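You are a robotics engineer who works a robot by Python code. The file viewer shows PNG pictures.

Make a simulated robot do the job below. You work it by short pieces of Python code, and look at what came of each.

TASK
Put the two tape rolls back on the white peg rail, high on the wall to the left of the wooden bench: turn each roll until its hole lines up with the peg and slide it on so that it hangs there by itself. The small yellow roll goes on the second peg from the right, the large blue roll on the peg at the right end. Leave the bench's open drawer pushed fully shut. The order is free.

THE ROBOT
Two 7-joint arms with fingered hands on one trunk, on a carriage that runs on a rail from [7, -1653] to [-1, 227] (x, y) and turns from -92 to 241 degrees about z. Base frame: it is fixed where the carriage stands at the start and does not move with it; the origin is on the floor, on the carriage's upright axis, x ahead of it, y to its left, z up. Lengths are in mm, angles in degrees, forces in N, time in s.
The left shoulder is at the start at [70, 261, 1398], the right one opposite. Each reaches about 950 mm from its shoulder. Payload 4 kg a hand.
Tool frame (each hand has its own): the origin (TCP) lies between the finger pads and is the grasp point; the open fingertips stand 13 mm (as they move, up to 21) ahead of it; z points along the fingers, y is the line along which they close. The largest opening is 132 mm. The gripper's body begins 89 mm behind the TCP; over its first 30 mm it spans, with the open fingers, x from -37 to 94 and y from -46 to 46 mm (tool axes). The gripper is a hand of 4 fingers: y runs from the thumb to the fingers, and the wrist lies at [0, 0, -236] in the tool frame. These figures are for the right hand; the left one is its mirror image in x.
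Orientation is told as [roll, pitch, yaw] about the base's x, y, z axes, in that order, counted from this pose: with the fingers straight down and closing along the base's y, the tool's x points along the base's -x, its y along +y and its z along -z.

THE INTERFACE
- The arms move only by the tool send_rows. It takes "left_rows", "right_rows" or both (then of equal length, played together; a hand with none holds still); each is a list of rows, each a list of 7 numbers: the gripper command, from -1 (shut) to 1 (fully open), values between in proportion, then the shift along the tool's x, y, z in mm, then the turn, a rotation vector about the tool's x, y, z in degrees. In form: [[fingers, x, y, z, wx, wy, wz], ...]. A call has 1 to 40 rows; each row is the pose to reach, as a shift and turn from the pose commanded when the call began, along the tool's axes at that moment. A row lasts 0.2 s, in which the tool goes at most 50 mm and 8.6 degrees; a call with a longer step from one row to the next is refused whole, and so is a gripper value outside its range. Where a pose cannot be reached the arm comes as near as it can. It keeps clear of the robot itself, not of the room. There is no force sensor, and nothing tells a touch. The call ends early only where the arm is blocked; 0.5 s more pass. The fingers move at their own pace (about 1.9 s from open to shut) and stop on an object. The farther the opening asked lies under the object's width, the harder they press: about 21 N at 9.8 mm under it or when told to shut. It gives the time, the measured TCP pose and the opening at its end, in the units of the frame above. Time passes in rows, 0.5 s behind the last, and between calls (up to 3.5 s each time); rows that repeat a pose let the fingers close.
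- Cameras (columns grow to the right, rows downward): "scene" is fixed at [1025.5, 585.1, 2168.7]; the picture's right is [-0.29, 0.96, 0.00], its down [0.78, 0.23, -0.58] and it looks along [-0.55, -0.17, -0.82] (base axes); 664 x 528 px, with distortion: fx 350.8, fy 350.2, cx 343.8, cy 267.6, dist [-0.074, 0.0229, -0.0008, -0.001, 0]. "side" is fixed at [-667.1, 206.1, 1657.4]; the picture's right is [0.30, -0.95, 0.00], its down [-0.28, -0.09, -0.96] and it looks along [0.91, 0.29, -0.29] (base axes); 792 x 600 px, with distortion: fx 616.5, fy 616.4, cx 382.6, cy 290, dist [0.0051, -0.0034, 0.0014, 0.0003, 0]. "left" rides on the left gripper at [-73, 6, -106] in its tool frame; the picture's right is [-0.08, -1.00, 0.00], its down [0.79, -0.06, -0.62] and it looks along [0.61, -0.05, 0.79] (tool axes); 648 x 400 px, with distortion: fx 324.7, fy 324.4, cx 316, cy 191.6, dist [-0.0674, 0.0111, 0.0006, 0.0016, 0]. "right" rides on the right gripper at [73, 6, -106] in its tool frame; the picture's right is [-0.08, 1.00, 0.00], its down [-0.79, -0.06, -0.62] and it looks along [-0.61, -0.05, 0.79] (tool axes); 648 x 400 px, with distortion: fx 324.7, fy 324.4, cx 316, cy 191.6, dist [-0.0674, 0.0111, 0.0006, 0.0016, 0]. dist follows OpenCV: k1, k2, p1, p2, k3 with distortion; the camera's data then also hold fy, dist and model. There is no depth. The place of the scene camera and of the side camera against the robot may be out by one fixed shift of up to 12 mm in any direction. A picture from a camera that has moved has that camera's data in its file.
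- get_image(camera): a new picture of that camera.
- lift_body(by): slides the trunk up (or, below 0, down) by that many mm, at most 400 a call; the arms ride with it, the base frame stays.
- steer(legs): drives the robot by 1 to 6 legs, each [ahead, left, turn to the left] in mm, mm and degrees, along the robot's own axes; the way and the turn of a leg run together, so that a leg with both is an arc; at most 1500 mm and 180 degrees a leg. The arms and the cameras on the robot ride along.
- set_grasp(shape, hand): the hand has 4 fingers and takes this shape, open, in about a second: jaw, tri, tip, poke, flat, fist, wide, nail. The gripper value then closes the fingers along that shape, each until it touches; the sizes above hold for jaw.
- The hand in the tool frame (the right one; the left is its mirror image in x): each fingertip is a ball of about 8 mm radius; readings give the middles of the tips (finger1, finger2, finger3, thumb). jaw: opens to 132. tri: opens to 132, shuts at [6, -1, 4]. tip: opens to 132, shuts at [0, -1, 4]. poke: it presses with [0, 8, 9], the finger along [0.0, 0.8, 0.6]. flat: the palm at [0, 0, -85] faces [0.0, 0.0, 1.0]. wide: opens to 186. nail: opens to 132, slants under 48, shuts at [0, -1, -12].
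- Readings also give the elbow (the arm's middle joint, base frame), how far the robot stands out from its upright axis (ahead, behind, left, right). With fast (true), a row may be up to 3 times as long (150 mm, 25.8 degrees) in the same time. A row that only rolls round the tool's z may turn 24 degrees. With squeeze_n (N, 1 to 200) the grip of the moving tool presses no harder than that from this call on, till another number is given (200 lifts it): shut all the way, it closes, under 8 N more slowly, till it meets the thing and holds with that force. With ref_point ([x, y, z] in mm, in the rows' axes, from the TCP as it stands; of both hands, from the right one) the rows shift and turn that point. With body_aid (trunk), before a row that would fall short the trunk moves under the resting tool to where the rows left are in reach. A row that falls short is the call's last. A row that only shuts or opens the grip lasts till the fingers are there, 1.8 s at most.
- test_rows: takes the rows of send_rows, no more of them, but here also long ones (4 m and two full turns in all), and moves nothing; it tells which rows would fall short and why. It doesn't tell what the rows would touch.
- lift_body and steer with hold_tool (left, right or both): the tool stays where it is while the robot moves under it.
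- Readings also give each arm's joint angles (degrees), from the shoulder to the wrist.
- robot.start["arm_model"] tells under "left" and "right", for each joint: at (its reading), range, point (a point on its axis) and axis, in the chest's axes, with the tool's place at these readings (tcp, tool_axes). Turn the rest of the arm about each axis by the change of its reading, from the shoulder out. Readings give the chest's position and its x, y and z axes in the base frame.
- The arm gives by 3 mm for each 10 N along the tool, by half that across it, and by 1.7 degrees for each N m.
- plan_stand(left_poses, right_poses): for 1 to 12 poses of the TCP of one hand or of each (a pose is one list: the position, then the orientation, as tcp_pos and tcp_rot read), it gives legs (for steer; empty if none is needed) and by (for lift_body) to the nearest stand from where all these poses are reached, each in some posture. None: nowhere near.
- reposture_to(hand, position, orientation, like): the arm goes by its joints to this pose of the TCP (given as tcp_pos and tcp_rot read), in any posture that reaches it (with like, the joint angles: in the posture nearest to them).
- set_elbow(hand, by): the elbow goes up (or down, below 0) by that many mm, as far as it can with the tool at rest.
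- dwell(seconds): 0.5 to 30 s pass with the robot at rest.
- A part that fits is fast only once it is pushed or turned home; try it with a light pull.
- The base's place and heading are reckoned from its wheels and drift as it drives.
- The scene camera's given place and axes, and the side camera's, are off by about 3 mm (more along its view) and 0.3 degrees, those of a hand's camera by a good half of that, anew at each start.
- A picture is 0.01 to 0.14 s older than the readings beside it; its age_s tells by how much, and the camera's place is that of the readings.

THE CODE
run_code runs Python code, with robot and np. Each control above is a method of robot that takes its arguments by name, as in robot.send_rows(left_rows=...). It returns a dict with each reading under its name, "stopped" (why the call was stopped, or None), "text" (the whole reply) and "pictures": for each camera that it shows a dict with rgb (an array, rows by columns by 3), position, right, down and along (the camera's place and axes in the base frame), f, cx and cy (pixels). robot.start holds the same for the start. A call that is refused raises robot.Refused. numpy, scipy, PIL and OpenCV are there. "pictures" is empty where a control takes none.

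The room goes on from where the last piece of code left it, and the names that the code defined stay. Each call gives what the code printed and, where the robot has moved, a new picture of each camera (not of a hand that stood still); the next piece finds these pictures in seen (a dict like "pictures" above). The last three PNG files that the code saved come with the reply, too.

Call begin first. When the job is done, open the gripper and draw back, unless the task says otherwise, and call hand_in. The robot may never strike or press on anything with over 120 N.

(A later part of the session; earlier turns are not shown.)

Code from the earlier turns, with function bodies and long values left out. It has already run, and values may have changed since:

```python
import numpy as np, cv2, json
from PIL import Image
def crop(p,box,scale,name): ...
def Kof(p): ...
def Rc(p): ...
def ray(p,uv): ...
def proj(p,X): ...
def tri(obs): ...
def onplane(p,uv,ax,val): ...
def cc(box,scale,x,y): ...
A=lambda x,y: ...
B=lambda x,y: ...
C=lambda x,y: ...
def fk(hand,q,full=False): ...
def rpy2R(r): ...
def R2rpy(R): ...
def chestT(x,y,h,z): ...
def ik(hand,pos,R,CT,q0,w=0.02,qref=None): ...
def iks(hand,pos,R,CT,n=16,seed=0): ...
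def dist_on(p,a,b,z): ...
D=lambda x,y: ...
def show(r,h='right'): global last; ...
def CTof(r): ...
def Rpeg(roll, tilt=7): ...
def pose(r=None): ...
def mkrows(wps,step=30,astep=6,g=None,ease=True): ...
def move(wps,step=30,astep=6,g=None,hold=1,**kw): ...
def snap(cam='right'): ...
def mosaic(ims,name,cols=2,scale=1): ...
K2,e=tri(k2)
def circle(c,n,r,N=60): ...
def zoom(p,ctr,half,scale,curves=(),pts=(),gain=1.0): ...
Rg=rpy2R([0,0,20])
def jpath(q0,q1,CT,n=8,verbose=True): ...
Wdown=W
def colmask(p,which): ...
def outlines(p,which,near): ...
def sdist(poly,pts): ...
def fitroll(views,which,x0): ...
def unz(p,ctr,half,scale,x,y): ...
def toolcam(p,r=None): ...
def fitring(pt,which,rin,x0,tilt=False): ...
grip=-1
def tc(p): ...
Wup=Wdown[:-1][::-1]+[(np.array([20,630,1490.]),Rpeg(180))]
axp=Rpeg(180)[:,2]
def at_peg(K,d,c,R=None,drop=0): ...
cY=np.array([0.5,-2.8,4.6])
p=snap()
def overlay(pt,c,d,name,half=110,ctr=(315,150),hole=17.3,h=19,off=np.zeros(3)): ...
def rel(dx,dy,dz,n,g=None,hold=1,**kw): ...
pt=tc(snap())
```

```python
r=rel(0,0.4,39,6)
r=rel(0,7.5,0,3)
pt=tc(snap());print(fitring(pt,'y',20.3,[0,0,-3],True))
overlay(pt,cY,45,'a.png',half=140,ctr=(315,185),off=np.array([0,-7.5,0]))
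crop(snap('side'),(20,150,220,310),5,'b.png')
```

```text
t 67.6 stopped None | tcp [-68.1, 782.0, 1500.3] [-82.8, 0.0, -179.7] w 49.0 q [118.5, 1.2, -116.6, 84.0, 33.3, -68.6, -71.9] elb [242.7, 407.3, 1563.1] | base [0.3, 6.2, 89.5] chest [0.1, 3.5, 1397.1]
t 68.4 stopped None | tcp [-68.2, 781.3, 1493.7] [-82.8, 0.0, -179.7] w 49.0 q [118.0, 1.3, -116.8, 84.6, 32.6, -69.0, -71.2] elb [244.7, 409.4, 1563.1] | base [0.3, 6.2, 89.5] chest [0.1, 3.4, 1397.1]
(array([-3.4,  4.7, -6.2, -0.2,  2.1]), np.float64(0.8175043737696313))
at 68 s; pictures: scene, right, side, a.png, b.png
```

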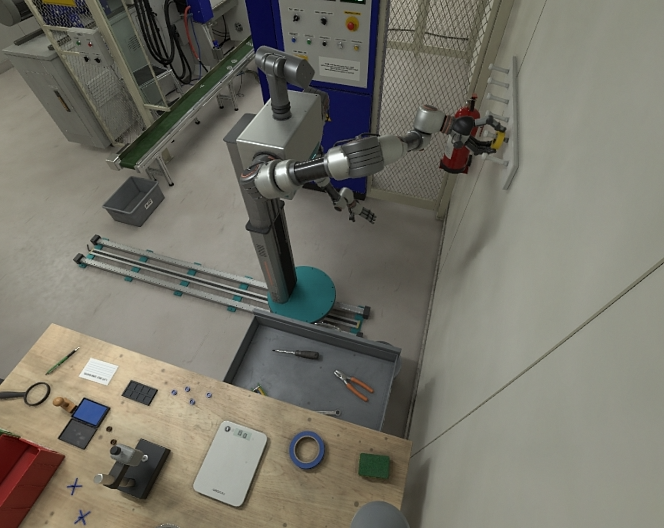

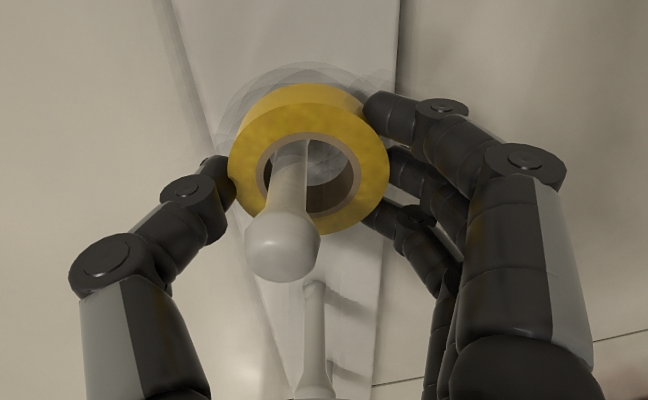

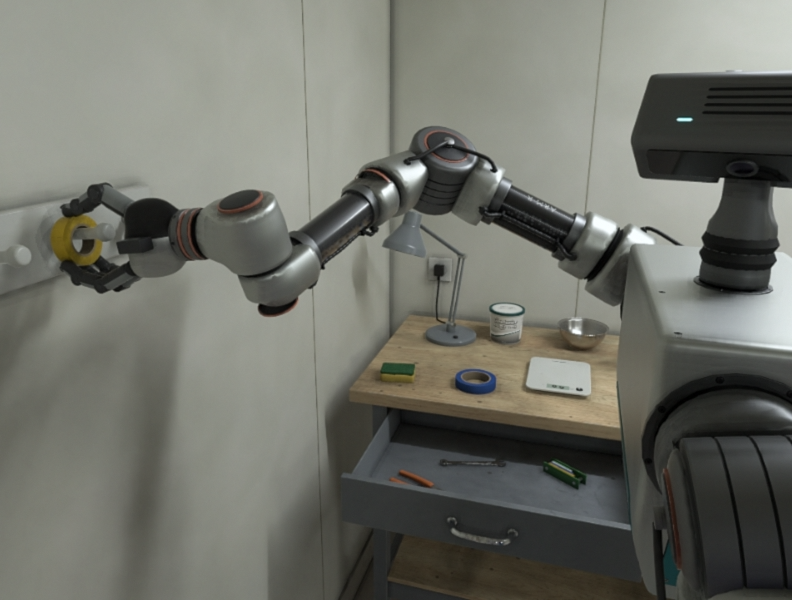

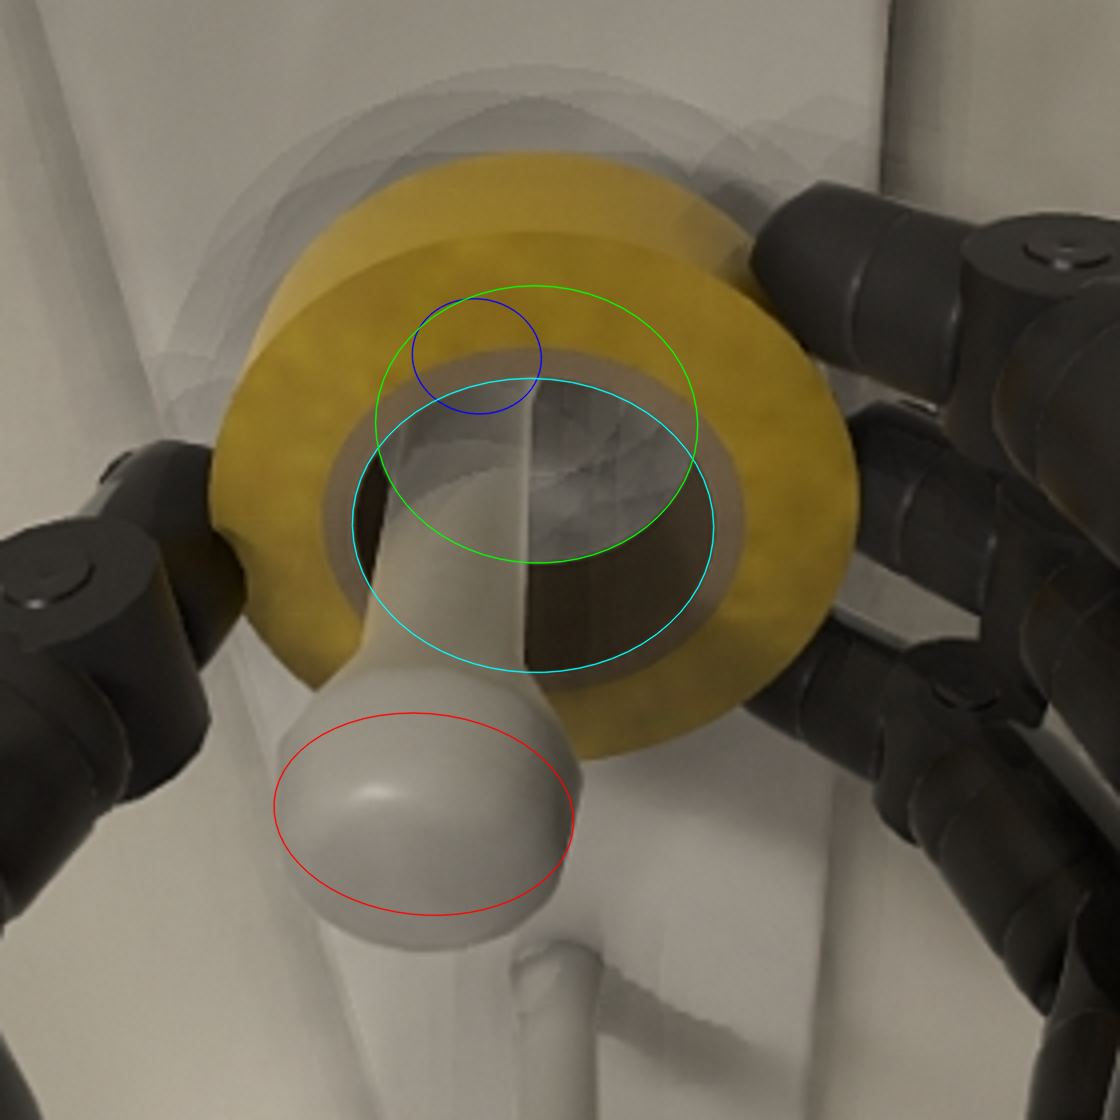

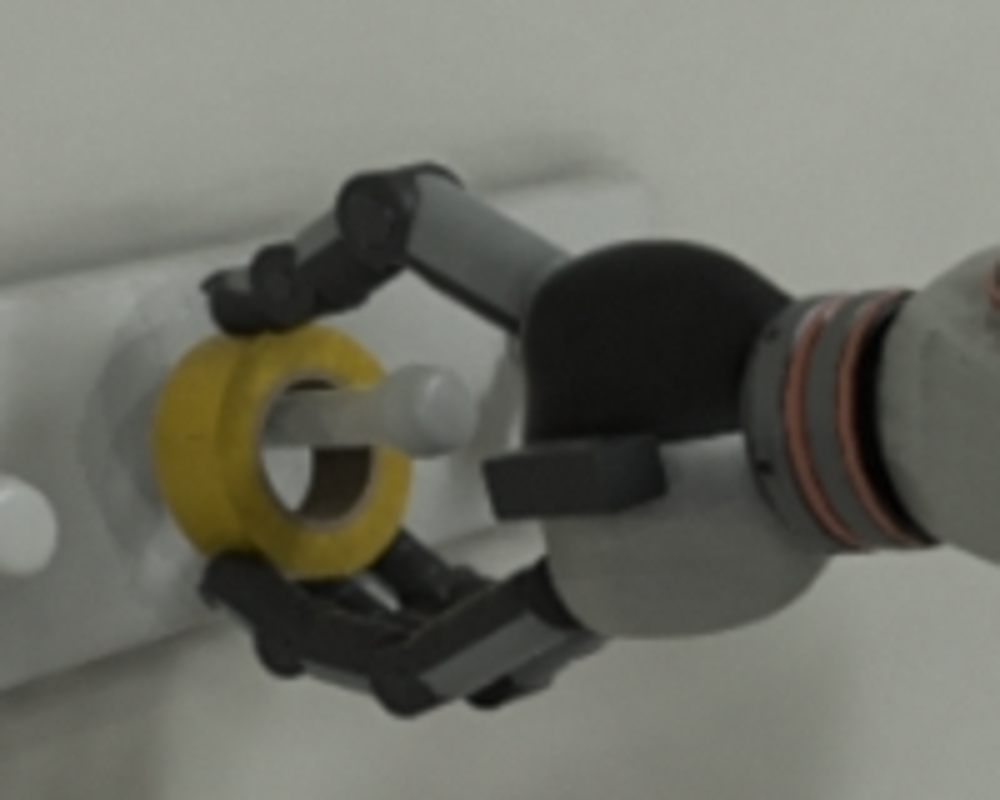

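```python
r=rel(0,1.5,0,1)
grip=0.55
r=rel(0,0,0,3);print(r['right_fingertips'])
crop(snap('side'),(20,150,220,310),5,'b.png')
```

```text
t 69.0 stopped None | tcp [-67.7, 781.5, 1492.5] [-82.8, 0.0, -179.7] w 49.0 q [117.9, 1.3, -116.9, 84.6, 32.4, -69.0, -71.1] elb [242.8, 407.8, 1558.9] | base [0.3, 6.2, 89.5] chest [0.1, 3.4, 1397.1]
t 71.4 stopped None | tcp [-67.8, 781.3, 1492.6] [-82.8, 0.0, -179.7] w 102.5 q [117.9, 1.3, -116.9, 84.6, 32.4, -69.0, -71.1] elb [242.8, 407.8, 1558.9] | base [0.3, 6.2, 89.5] chest [-0.0, 3.3, 1397.1]
[[22.5, 59.5, 4.9], [0.0, 59.1, 5.1], [-22.7, 59.1, 5.7], [0.0, -61.0, 4.7]]
at 71 s; pictures: scene, right, side, b.png
```

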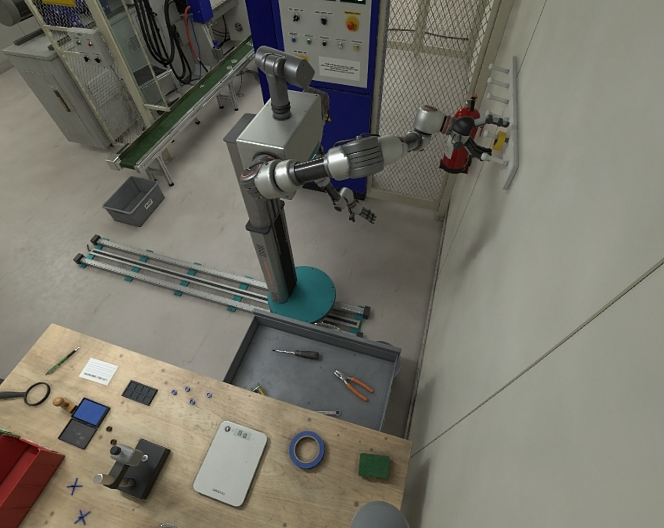

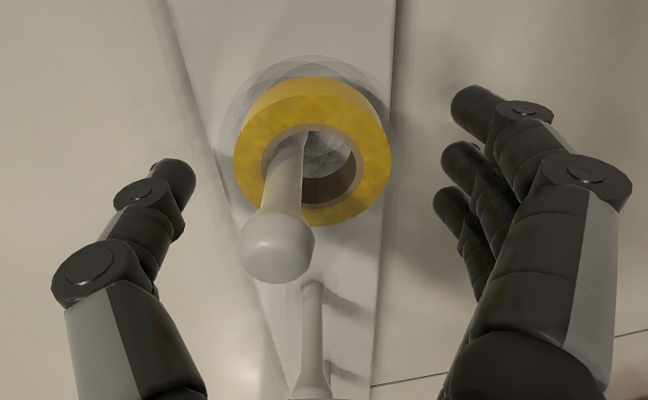

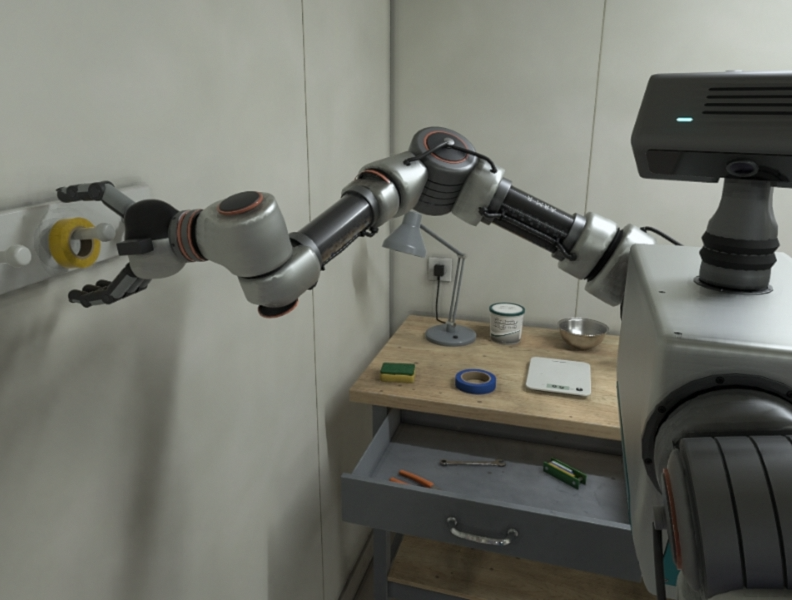

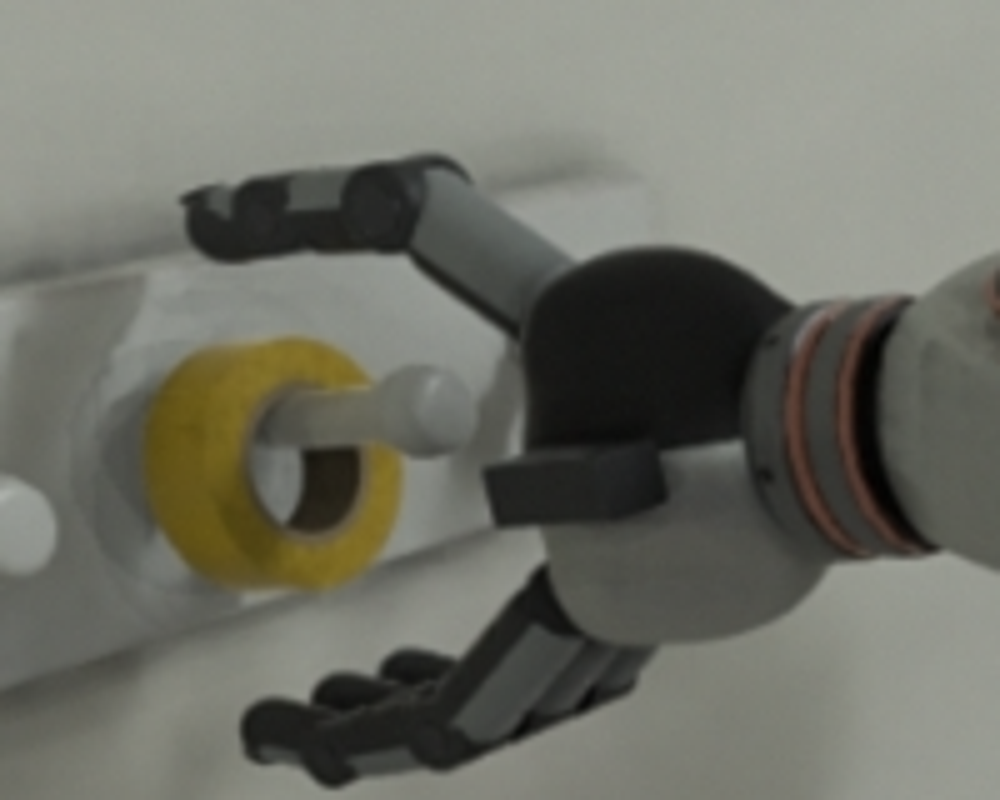

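```python
r=rel(0,0,-140,8)
Image.fromarray(snap()['rgb']).save('a.png')
grip=1.0
Wd2=[(np.array([20,620,1480.]),Rpeg(180))]+Wdown[:5]+[(np.array([520,440,1080.]),Wdown[5][1]),(np.array([660,300,1150.]),Rg)]
rows=mkrows(Wd2,step=40,astep=8);print(len(rows));t=robot.test_rows(right_rows=rows)['text'];print(t)
if 'every row is in reach' in t: r=move(Wd2,step=40,astep=8)
```

```text
t 73.4 stopped None | tcp [-66.3, 640.4, 1510.7] [-82.8, -0.1, -179.7] w 102.5 q [126.6, 5.2, -111.1, 110.8, 38.2, -87.6, -64.3] elb [269.7, 380.8, 1613.1] | base [0.3, 6.2, 89.5] chest [-0.5, 2.9, 1396.2]
34
every row is in reach
right fingertips at the last pose, as now bent (base frame): [[617.0, 349.0, 1145.0], [639.0, 357.0, 1146.0], [661.0, 365.0, 1145.0], [680.0, 244.0, 1146.0]]
t 80.9 stopped None | tcp [659.5, 302.1, 1149.6] [0.4, -0.3, 19.7] w 132.0 q [95.8, 112.3, -95.8, 121.8, 87.6, -90.5, -10.3] elb [620.5, -40.4, 1383.9] | base [0.3, 6.3, 89.5] chest [0.6, 3.2, 1397.0]
at 81 s; pictures: scene, right, side, a.png
```

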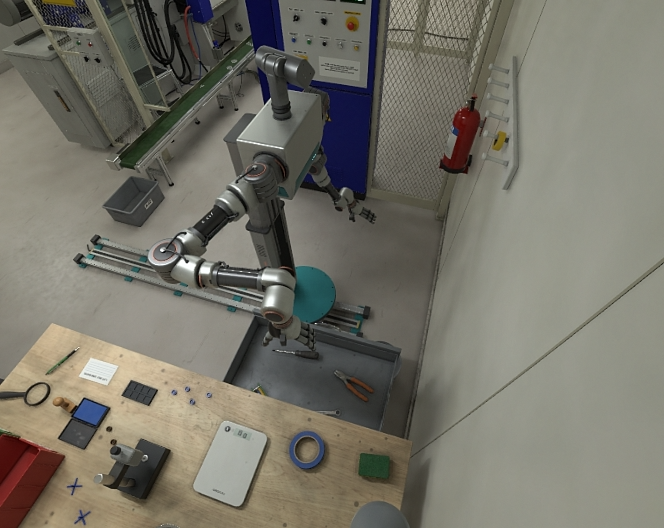

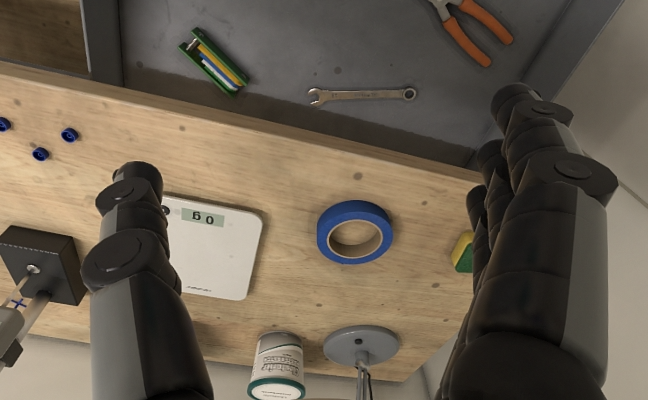

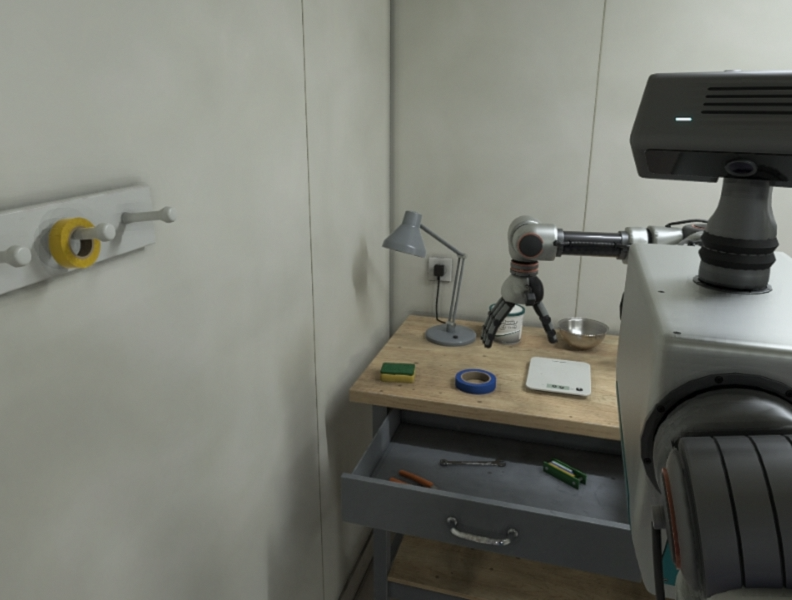

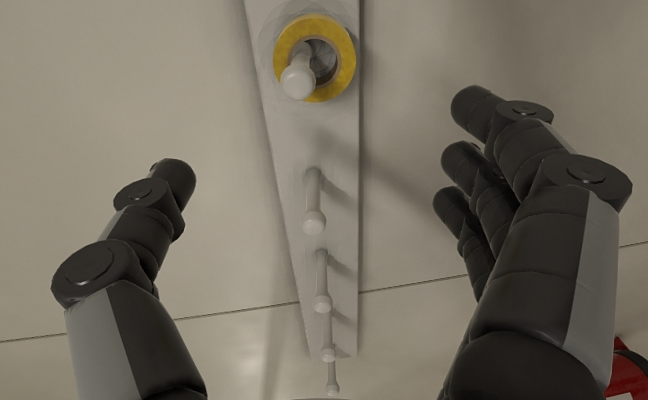

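```python
r=robot.steer(legs=[[200,0,0]]);show(r)
r=robot.lift_body(by=-130);show(r);show(r,'left')
Rb=rpy2R([0,0,10])
print(robot.test_rows(right_rows=mkrows([([800,432,1020],Rb),([911,432,1020],Rb),([911,432,916],Rb)]))['text'])
```

```text
t 83.1 stopped None | tcp [657.6, 502.7, 1150.3] [0.2, -0.2, 19.8] w 132.0 q [95.7, 112.3, -95.8, 121.8, 87.6, -90.5, -10.4] elb [619.0, 158.3, 1384.6] | base [-2.1, 203.6, 89.4] chest [-1.2, 201.9, 1397.6]
t 85.2 stopped None | tcp [658.3, 503.2, 1020.0] [0.2, -0.2, 19.8] w 132.0 q [95.6, 112.3, -95.8, 121.7, 87.6, -90.4, -10.4] elb [615.5, 160.4, 1252.8] | base [-2.1, 203.6, 89.4] chest [0.3, 204.1, 1268.5]
t 85.2 stopped None | tcp [-470.0, 472.1, 405.7] [27.7, 9.6, -2.3] w 132.1 q [-11.8, 10.2, -0.1, 38.4, -6.2, 1.4, 6.5] elb [-326.4, 229.7, 902.2] | base [-2.1, 203.6, 89.4] chest [0.3, 204.1, 1268.5]
every row is in reach
right fingertips at the last pose, as now bent (base frame): [[876.0, 500.0, 912.0], [898.0, 504.0, 912.0], [921.0, 508.0, 912.0], [924.0, 356.0, 913.0]]
at 85 s; pictures: scene, right, left, side
```

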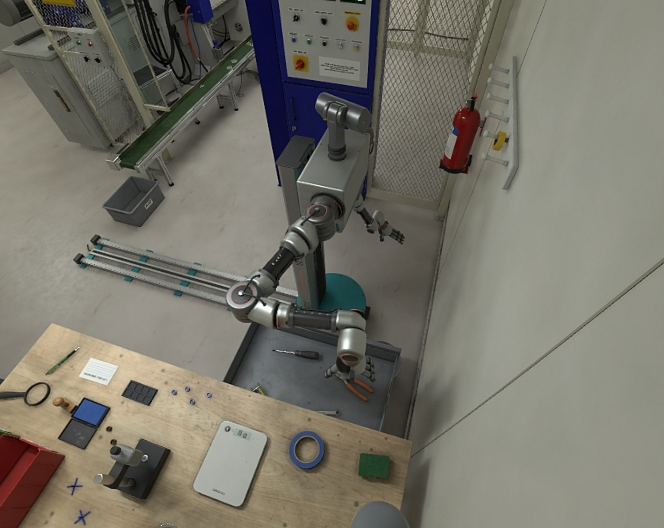

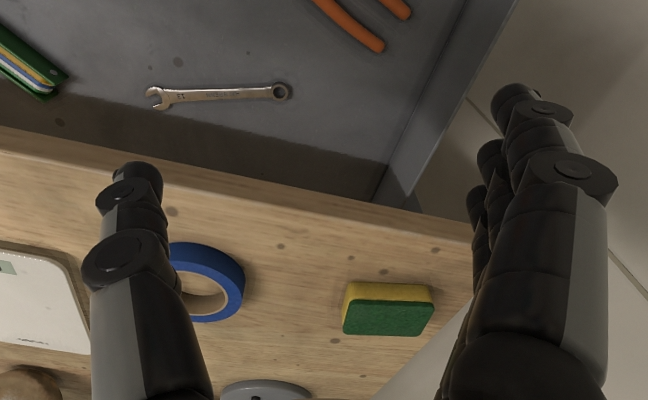

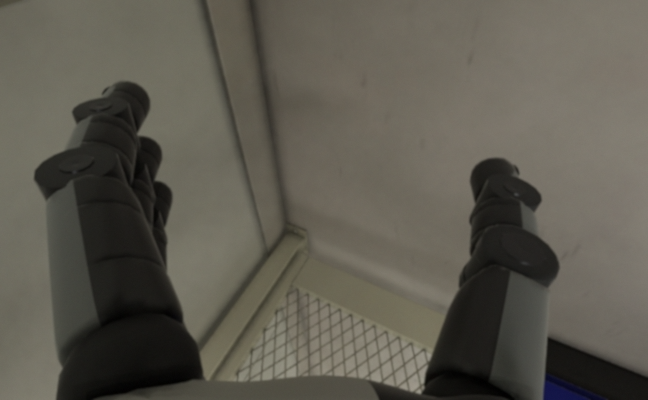

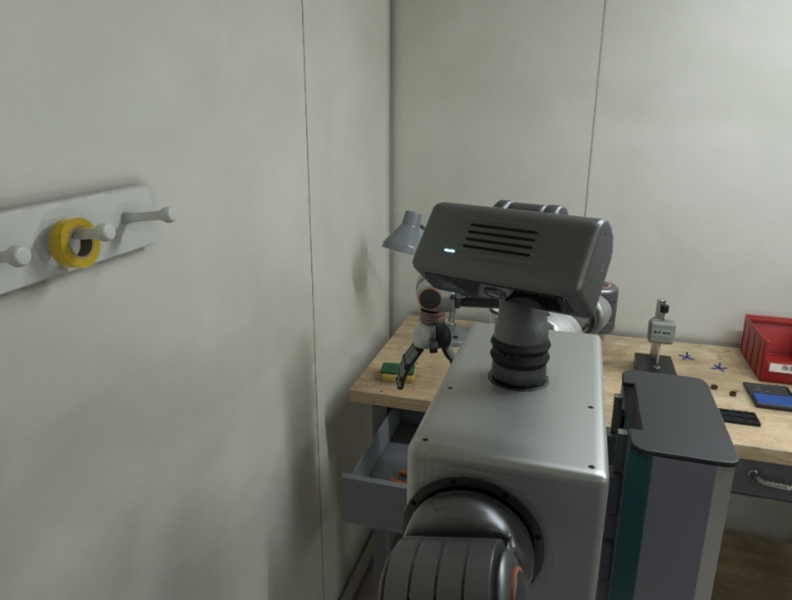

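```python
VB=[]
for pos in [[800,425,1030],[870,440,1050],[905,432,990]]:
    r=move([(pos,Rb)]);VB.append(snap())
xB,e=fitroll(VB,'b',np.array([911,432,928,56,41,25.]));print(xB,e)
ims=[zoom(p,proj(p,xB[:3]),110,3,[(circle(xB[:3],[0,0,1],xB[3]),(255,0,0)),(circle(xB[:3],[0,0,1],xB[4]),(255,0,0)),(circle(xB[:3],[0,0,1],38),(0,255,255)),(circle(xB[:3]-[0,0,xB[5]],[0,0,1],xB[3]),(255,255,0))]) for p in VB]
mosaic(ims,'a.png');mosaic(VB,'b.png')
```

```text
t 86.8 stopped None | tcp [799.1, 423.9, 1029.6] [-0.1, 0.0, 10.0] w 132.0 q [95.1, 115.8, -92.8, 98.5, 88.0, -92.1, -27.6] elb [611.2, 135.9, 1255.3] | base [-2.1, 203.6, 89.4] chest [0.2, 204.1, 1268.6]
t 88.0 stopped None | tcp [870.6, 440.6, 1050.8] [0.1, 0.0, 10.0] w 132.0 q [94.1, 106.0, -88.9, 77.2, 87.8, -94.6, -39.1] elb [628.4, 196.9, 1260.1] | base [-2.1, 203.6, 89.4] chest [-1.6, 203.3, 1266.2]
t 89.2 stopped None | tcp [905.4, 431.1, 990.6] [0.0, -0.1, 10.0] w 132.0 q [91.3, 101.7, -98.1, 65.0, 92.6, -83.7, -46.9] elb [631.7, 227.7, 1263.5] | base [-2.1, 203.6, 89.4] chest [-1.9, 203.2, 1266.2]
[909.7 431.5 928.   54.8  41.2  24. ] 0.9534983127944593
at 89 s; pictures: scene, right, side, a.png, b.png
```

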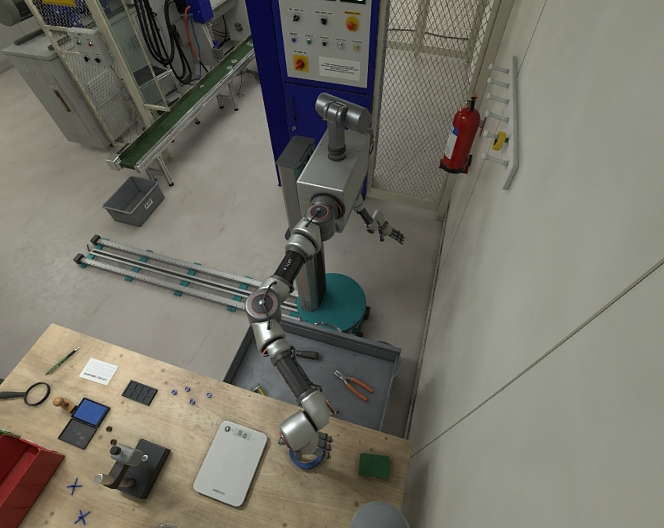

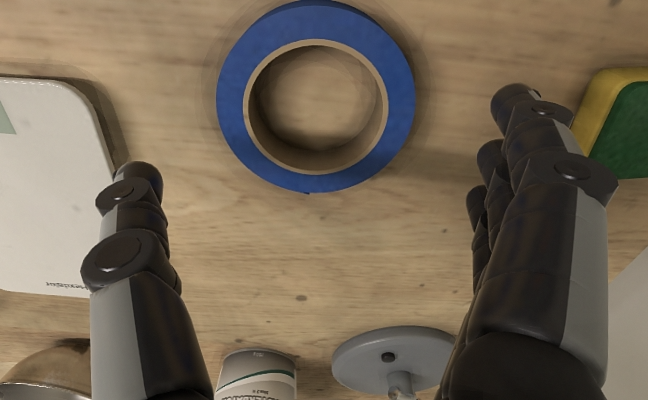

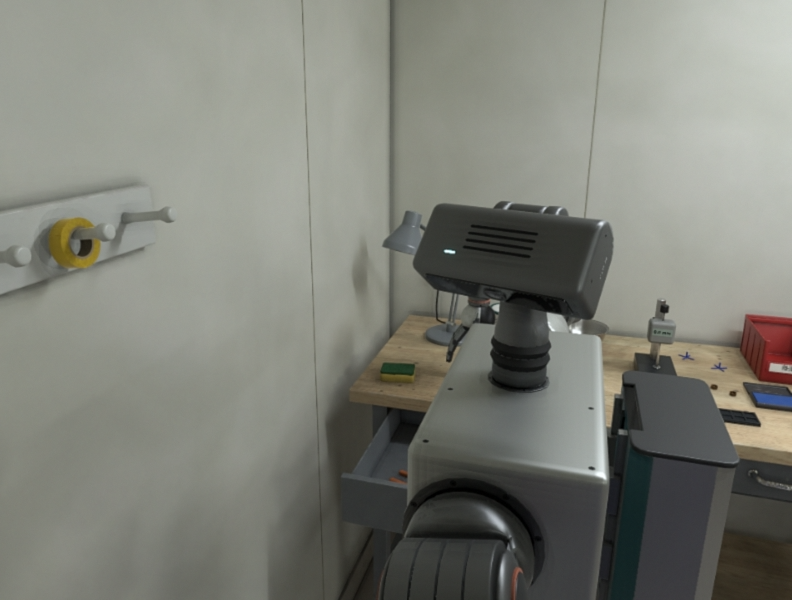

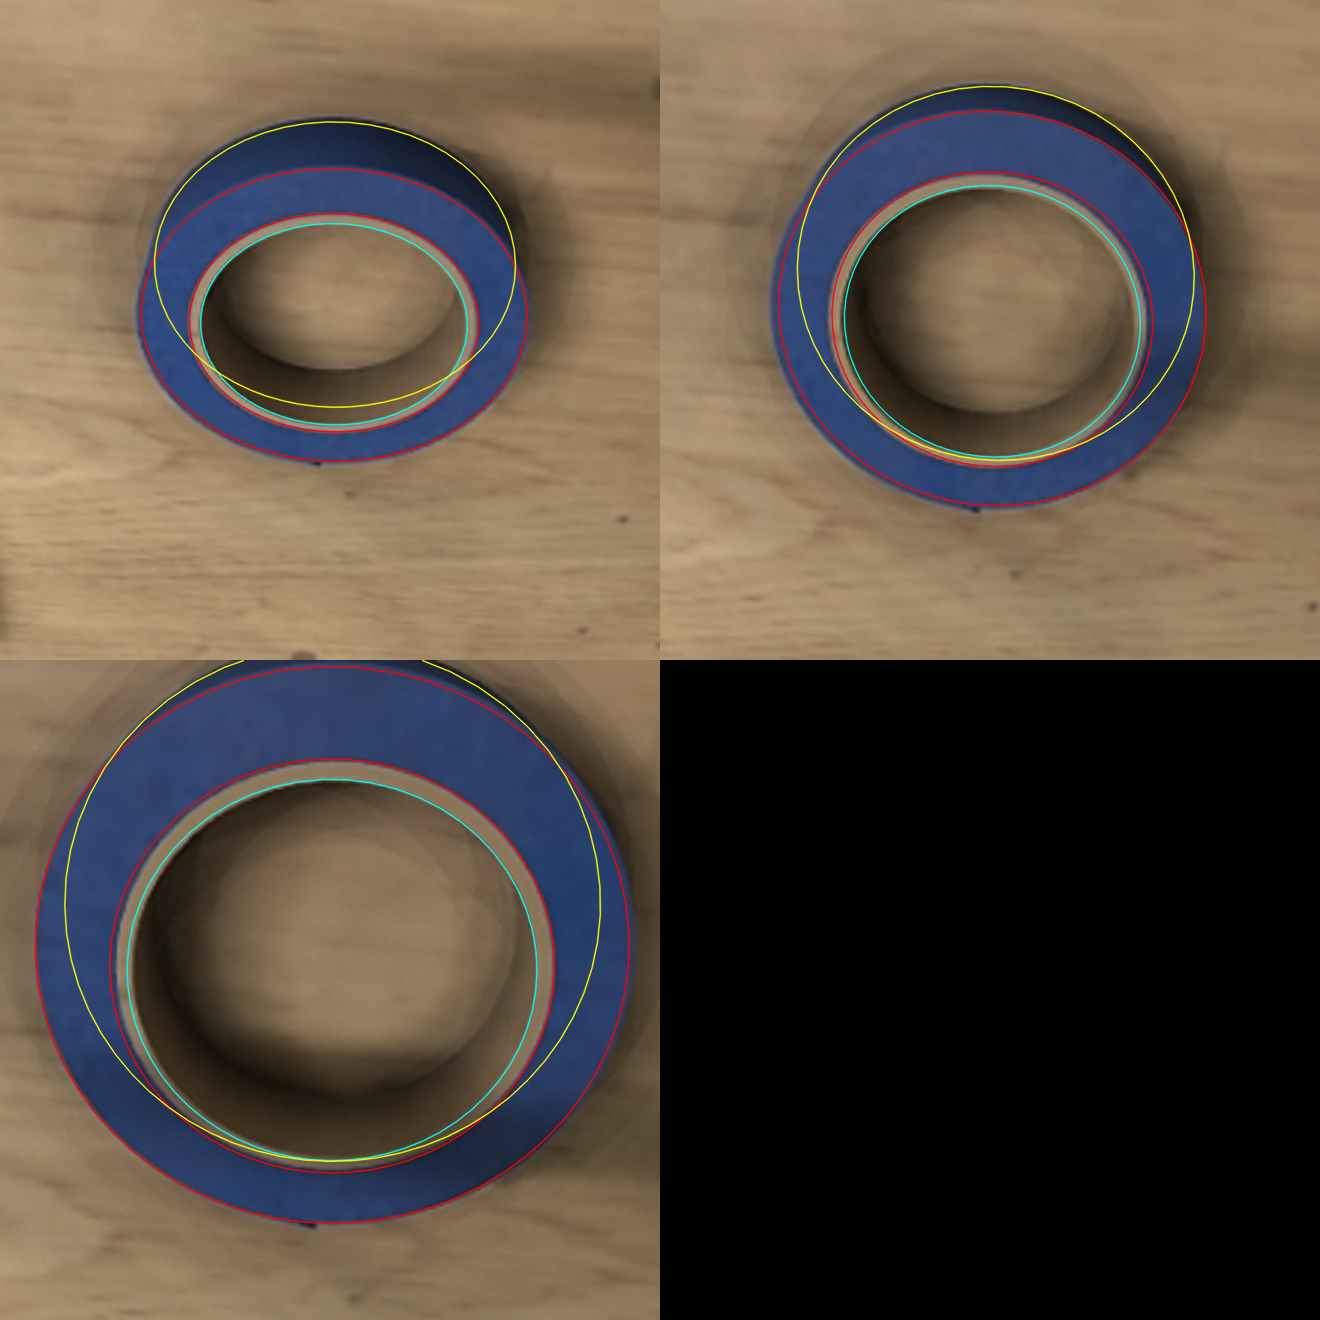

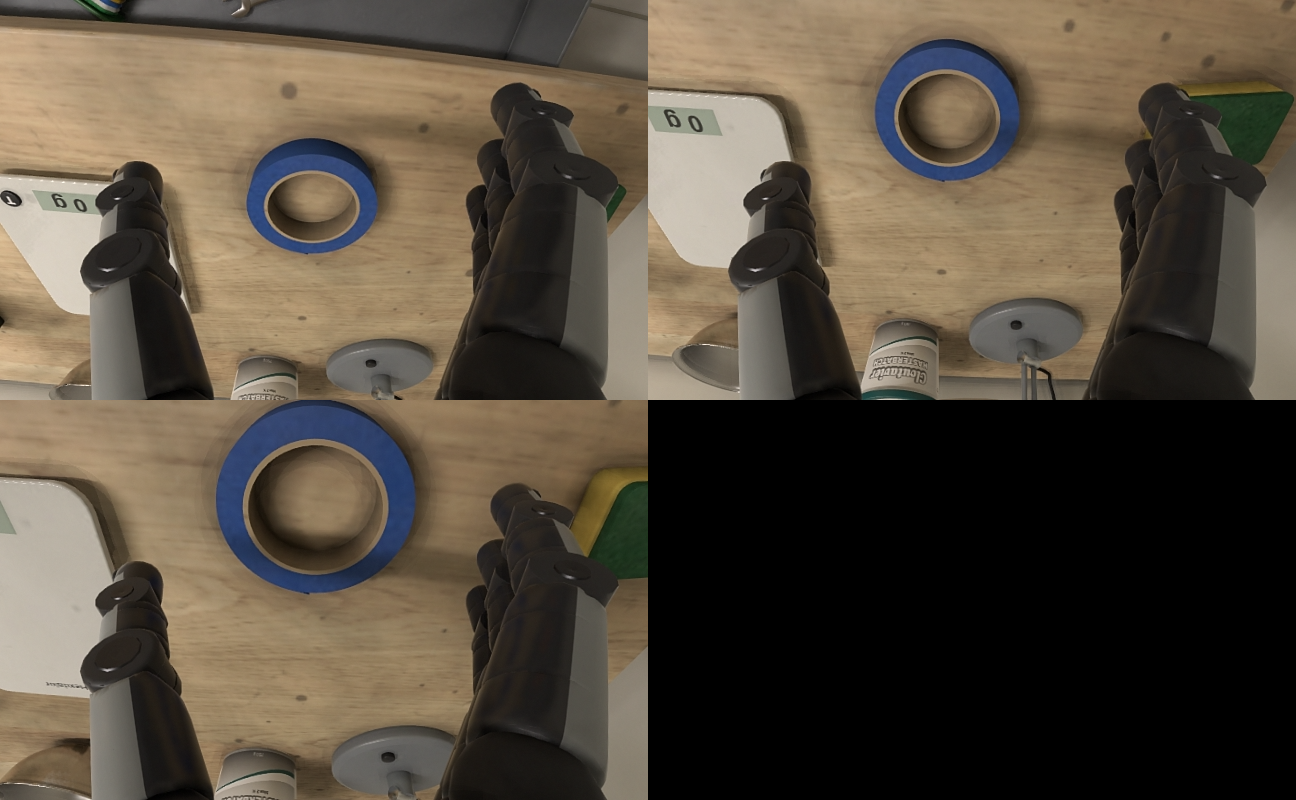

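```python
r=move([(np.array([909.7,431.5,950])+Rb[:,1]*1.0,Rb)],step=12)
pt=tc(snap());cb,e=fitring(pt,'b',41.2,[0,0,22]);print(cb,e,fitring(pt,'b',41.2,[0,0,22],True))
```

```text
t 90.3 stopped None | tcp [910.0, 431.4, 950.0] [0.0, 0.0, 10.0] w 132.0 q [89.0, 99.2, -104.6, 61.2, 97.8, -76.4, -49.1] elb [631.0, 244.3, 1259.3] | base [-2.1, 203.6, 89.4] chest [-1.3, 203.6, 1266.2]
[ 0.1 -0.2 23.3] 0.3034442132750358 (array([ 0. , -0.2, 23.5, -0.6, -0.2]), np.float64(0.28351706123500414))
at 90 s; pictures: scene, right, side
```

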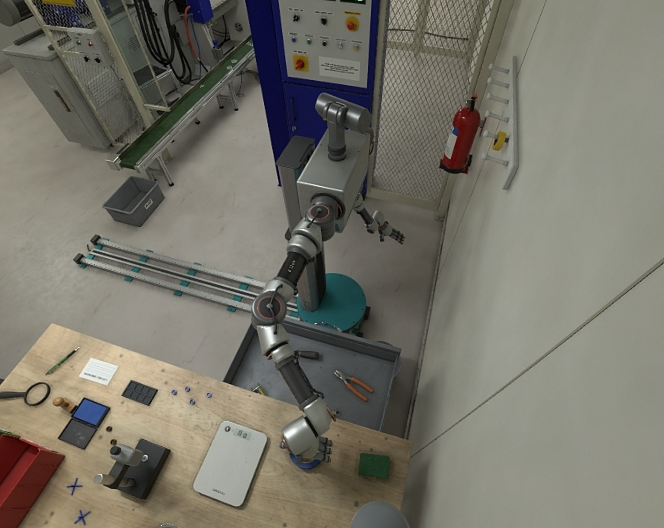

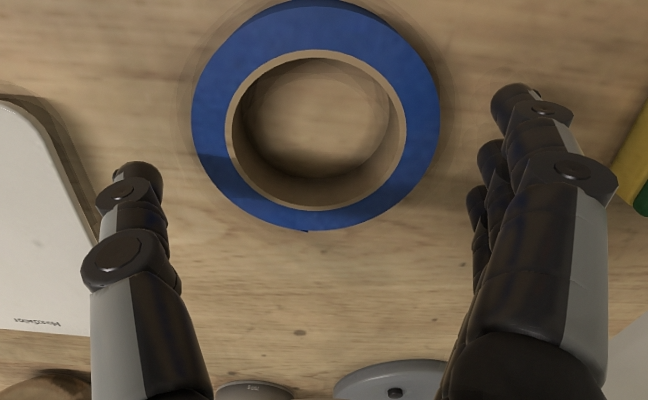

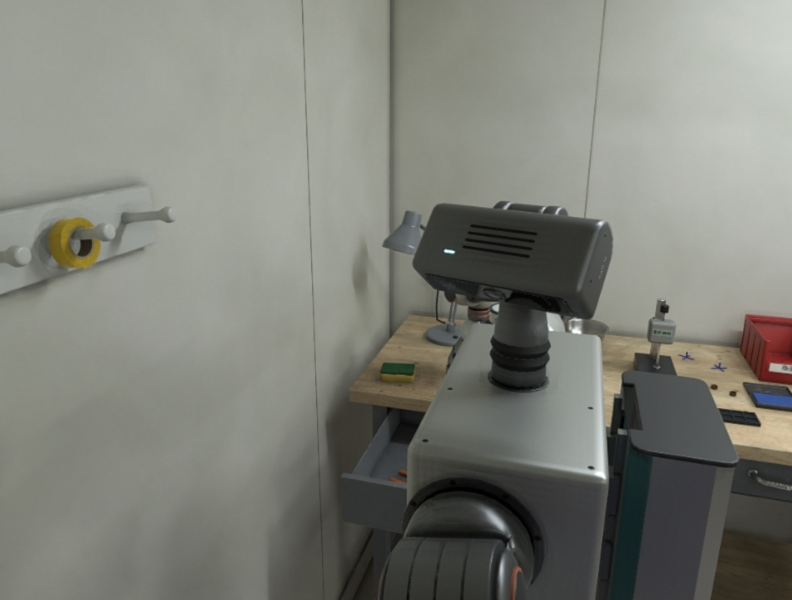

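```python
r=rel(0,0.8,31,5)
pt=tc(snap());cb,e=fitring(pt,'b',41.2,[0,0,-7]);print(cb,e)
Image.fromarray(pt['rgb']).save('a.png')
if np.abs(cb-[0,-1,-7.7]).max()<2.5:
    grip=-1
    r=robot.send_rows(right_rows=[[grip,0,0,0,0,0,0]]*4,squeeze_n=15);show(r);print(r['right_fingertips'])
    print(fitring(tc(snap()),'b',41.2,[0,0,-7],True))
```

```text
t 91.7 stopped None | tcp [909.0, 432.6, 918.0] [0.0, -0.1, 10.0] w 132.0 q [86.9, 97.1, -109.6, 59.2, 102.4, -70.8, -50.2] elb [634.6, 253.4, 1254.9] | base [-2.1, 203.6, 89.4] chest [-1.6, 203.5, 1266.2]
[-0.8 -0.6 -7.3] 0.3114426063575801
t 94.2 stopped None | tcp [909.1, 432.8, 917.7] [0.1, -0.1, 10.0] w 97.7 q [86.9, 97.2, -109.6, 59.3, 102.4, -70.7, -50.2] elb [634.6, 253.4, 1254.9] | base [-2.1, 203.6, 89.4] chest [-1.4, 203.6, 1266.2]
[[22.7, 55.8, 5.6], [-0.1, 58.6, 5.1], [-23.0, 52.9, 5.3], [-0.1, -63.4, 3.9]]
(array([-0.8, -1.3, -7.5, -0.5, -0.3]), np.float64(0.2997754888182181))
at 94 s; pictures: scene, right, side, a.png
```

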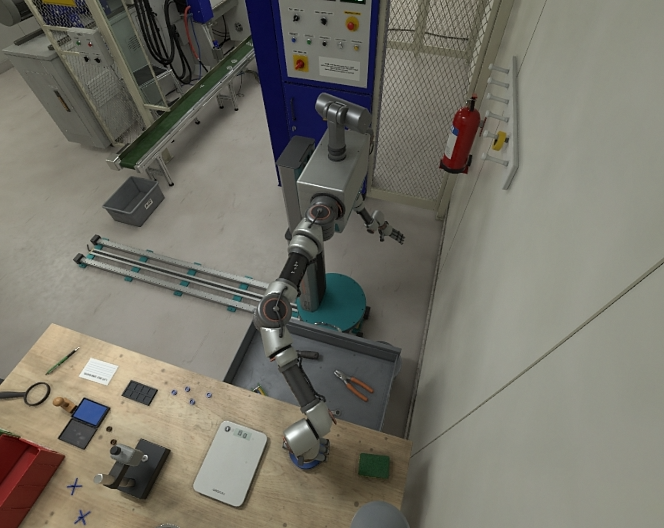

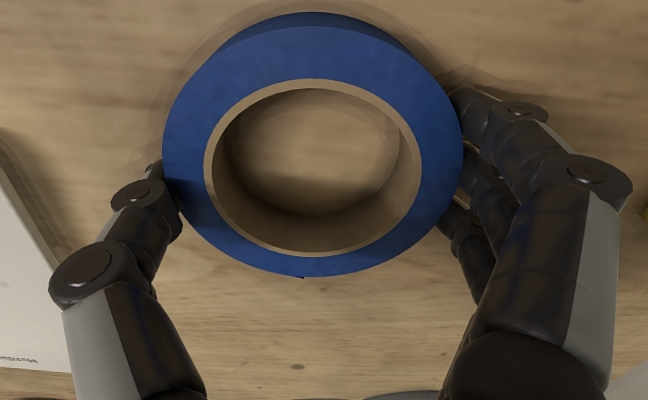

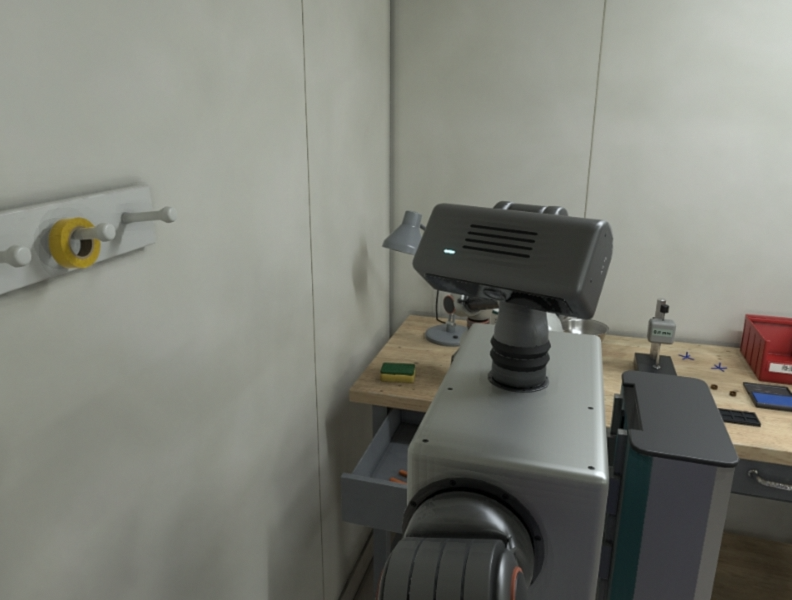

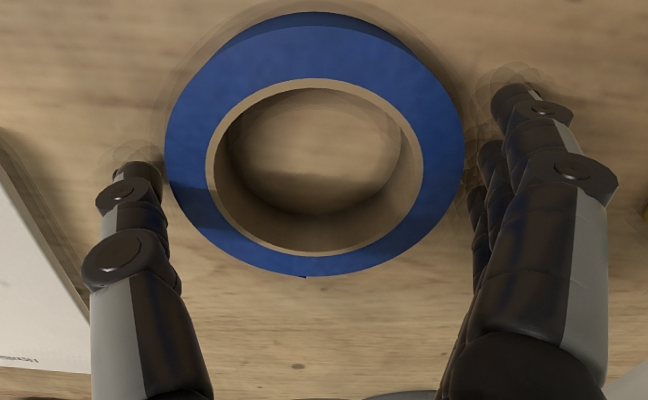

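```python
r=rel(0,0,-24,4,hold=4);print(r['right_fingertips'])
print(fitring(tc(snap()),'b',41.2,[0,0,-7],True))
r=robot.dwell(seconds=2);show(r)
print(fitring(tc(snap()),'b',41.2,[0,0,-7],True))
```

```text
t 95.8 stopped None | tcp [910.0, 431.6, 942.2] [0.0, -0.1, 10.0] w 97.0 q [89.7, 98.8, -106.6, 60.9, 98.4, -75.2, -49.2] elb [633.7, 243.1, 1256.9] | base [-2.1, 203.6, 89.4] chest [-1.4, 203.5, 1266.2]
[[22.7, 55.8, 5.6], [1.3, 57.7, 4.8], [-23.0, 52.9, 5.3], [-0.1, -63.4, 3.9]]
(array([-0.8, -1.4, -7.5,  0.4, -0.2]), np.float64(0.3026463395820049))
t 97.8 stopped None | tcp [910.0, 431.7, 942.1] [0.0, -0.1, 10.0] w 97.0 q [89.7, 98.8, -106.6, 60.9, 98.4, -75.2, -49.2] elb [633.7, 243.1, 1256.9] | base [-2.1, 203.6, 89.4] chest [-1.4, 203.6, 1266.2]
(array([-0.8, -1.4, -7.5,  0.4, -0.2]), np.float64(0.2994326978052988))
at 98 s; pictures: scene, right, side
```

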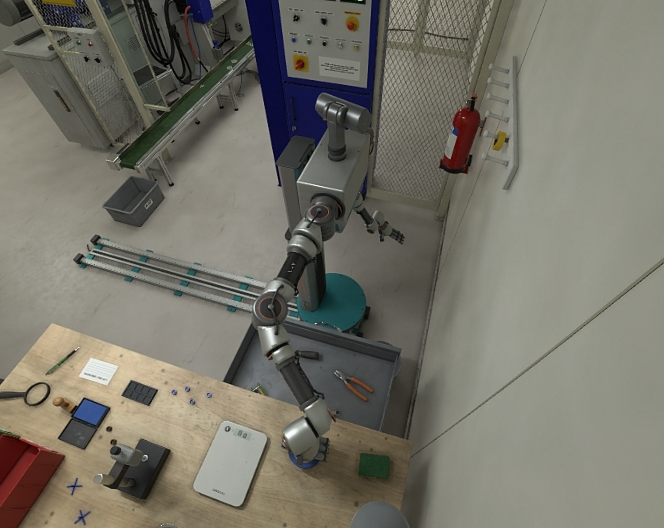

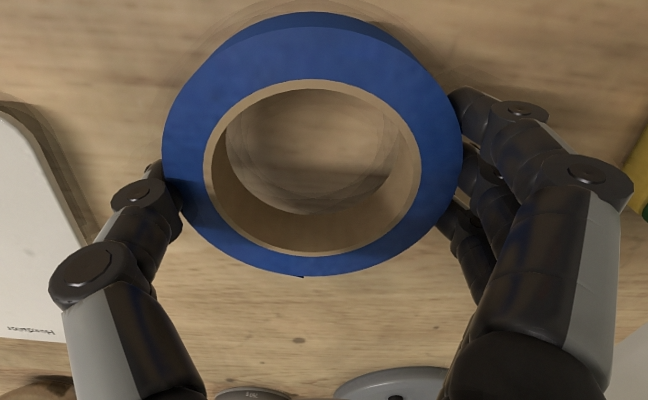

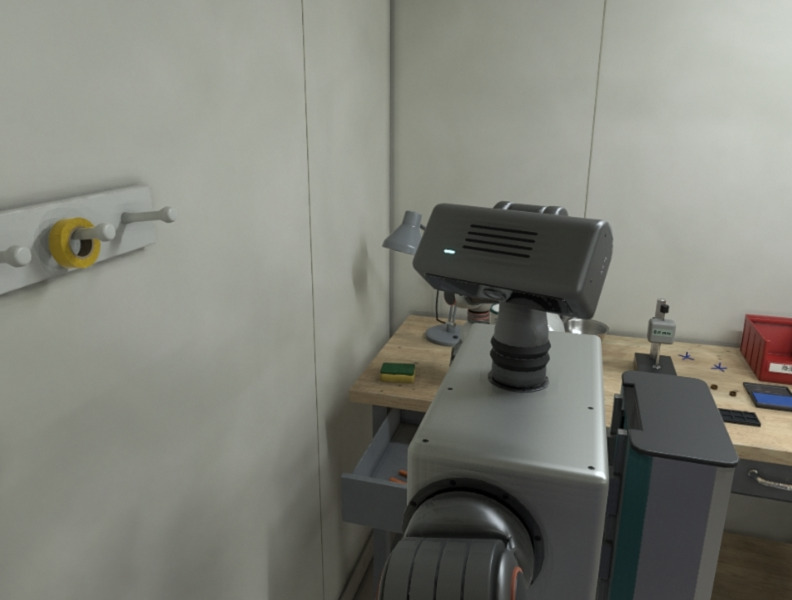

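```python
r=move([([900,432,990],Rb),([680,530,990],Rg)],step=25)
r=robot.lift_body(by=130);show(r)
print(fitring(tc(snap()),'b',41.2,[0,0,-7],True))
r=robot.steer(legs=[[-200,0,0]]);show(r)
print(fitring(tc(snap()),'b',41.2,[0,0,-7],True))
Wup2=[(np.array([520,440,1080.]),Wdown[5][1])]+Wdown[:5][::-1]
Wup2=[(p+np.array([0,-25,0]),R) for p,R in Wup2]+[(np.array([55,630,1490.]),Rpeg(180))]
rows=mkrows(Wup2,step=35,astep=7);print(len(rows));print(robot.test_rows(right_rows=rows[:40])['text'])
```

```text
t 100.6 stopped None | tcp [678.0, 531.3, 990.0] [-0.4, -0.1, 19.8] w 96.9 q [90.7, 106.7, -97.0, 114.3, 87.0, -84.6, -12.1] elb [627.2, 194.1, 1258.5] | base [-2.1, 203.6, 89.4] chest [-0.3, 202.3, 1265.9]
t 102.7 stopped None | tcp [679.0, 531.8, 1118.3] [-0.4, 0.0, 19.7] w 96.8 q [93.5, 106.7, -99.4, 114.0, 86.5, -85.1, -12.4] elb [628.0, 193.3, 1388.7] | base [-2.1, 203.6, 89.4] chest [-1.2, 203.9, 1397.9]
(array([-0.9, -1.2, -7.7,  1. , -0.9]), np.float64(0.3194357824420038))
t 104.9 stopped None | tcp [679.6, 331.7, 1119.4] [0.0, 0.0, 20.1] w 96.8 q [93.5, 106.9, -99.4, 114.2, 86.6, -84.8, -12.7] elb [624.9, -7.3, 1388.6] | base [1.8, 5.4, 89.7] chest [-0.2, 2.5, 1397.3]
(array([-0.9, -1.2, -7.8,  1. , -0.9]), np.float64(0.33219402826772876))
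32
every row is in reach
right fingertips at the last pose, as now bent (base frame): [[79.0, 628.0, 1435.0], [56.0, 628.0, 1432.0], [33.0, 629.0, 1437.0], [56.0, 641.0, 1553.0]]
at 105 s; pictures: scene, right, left, side
```

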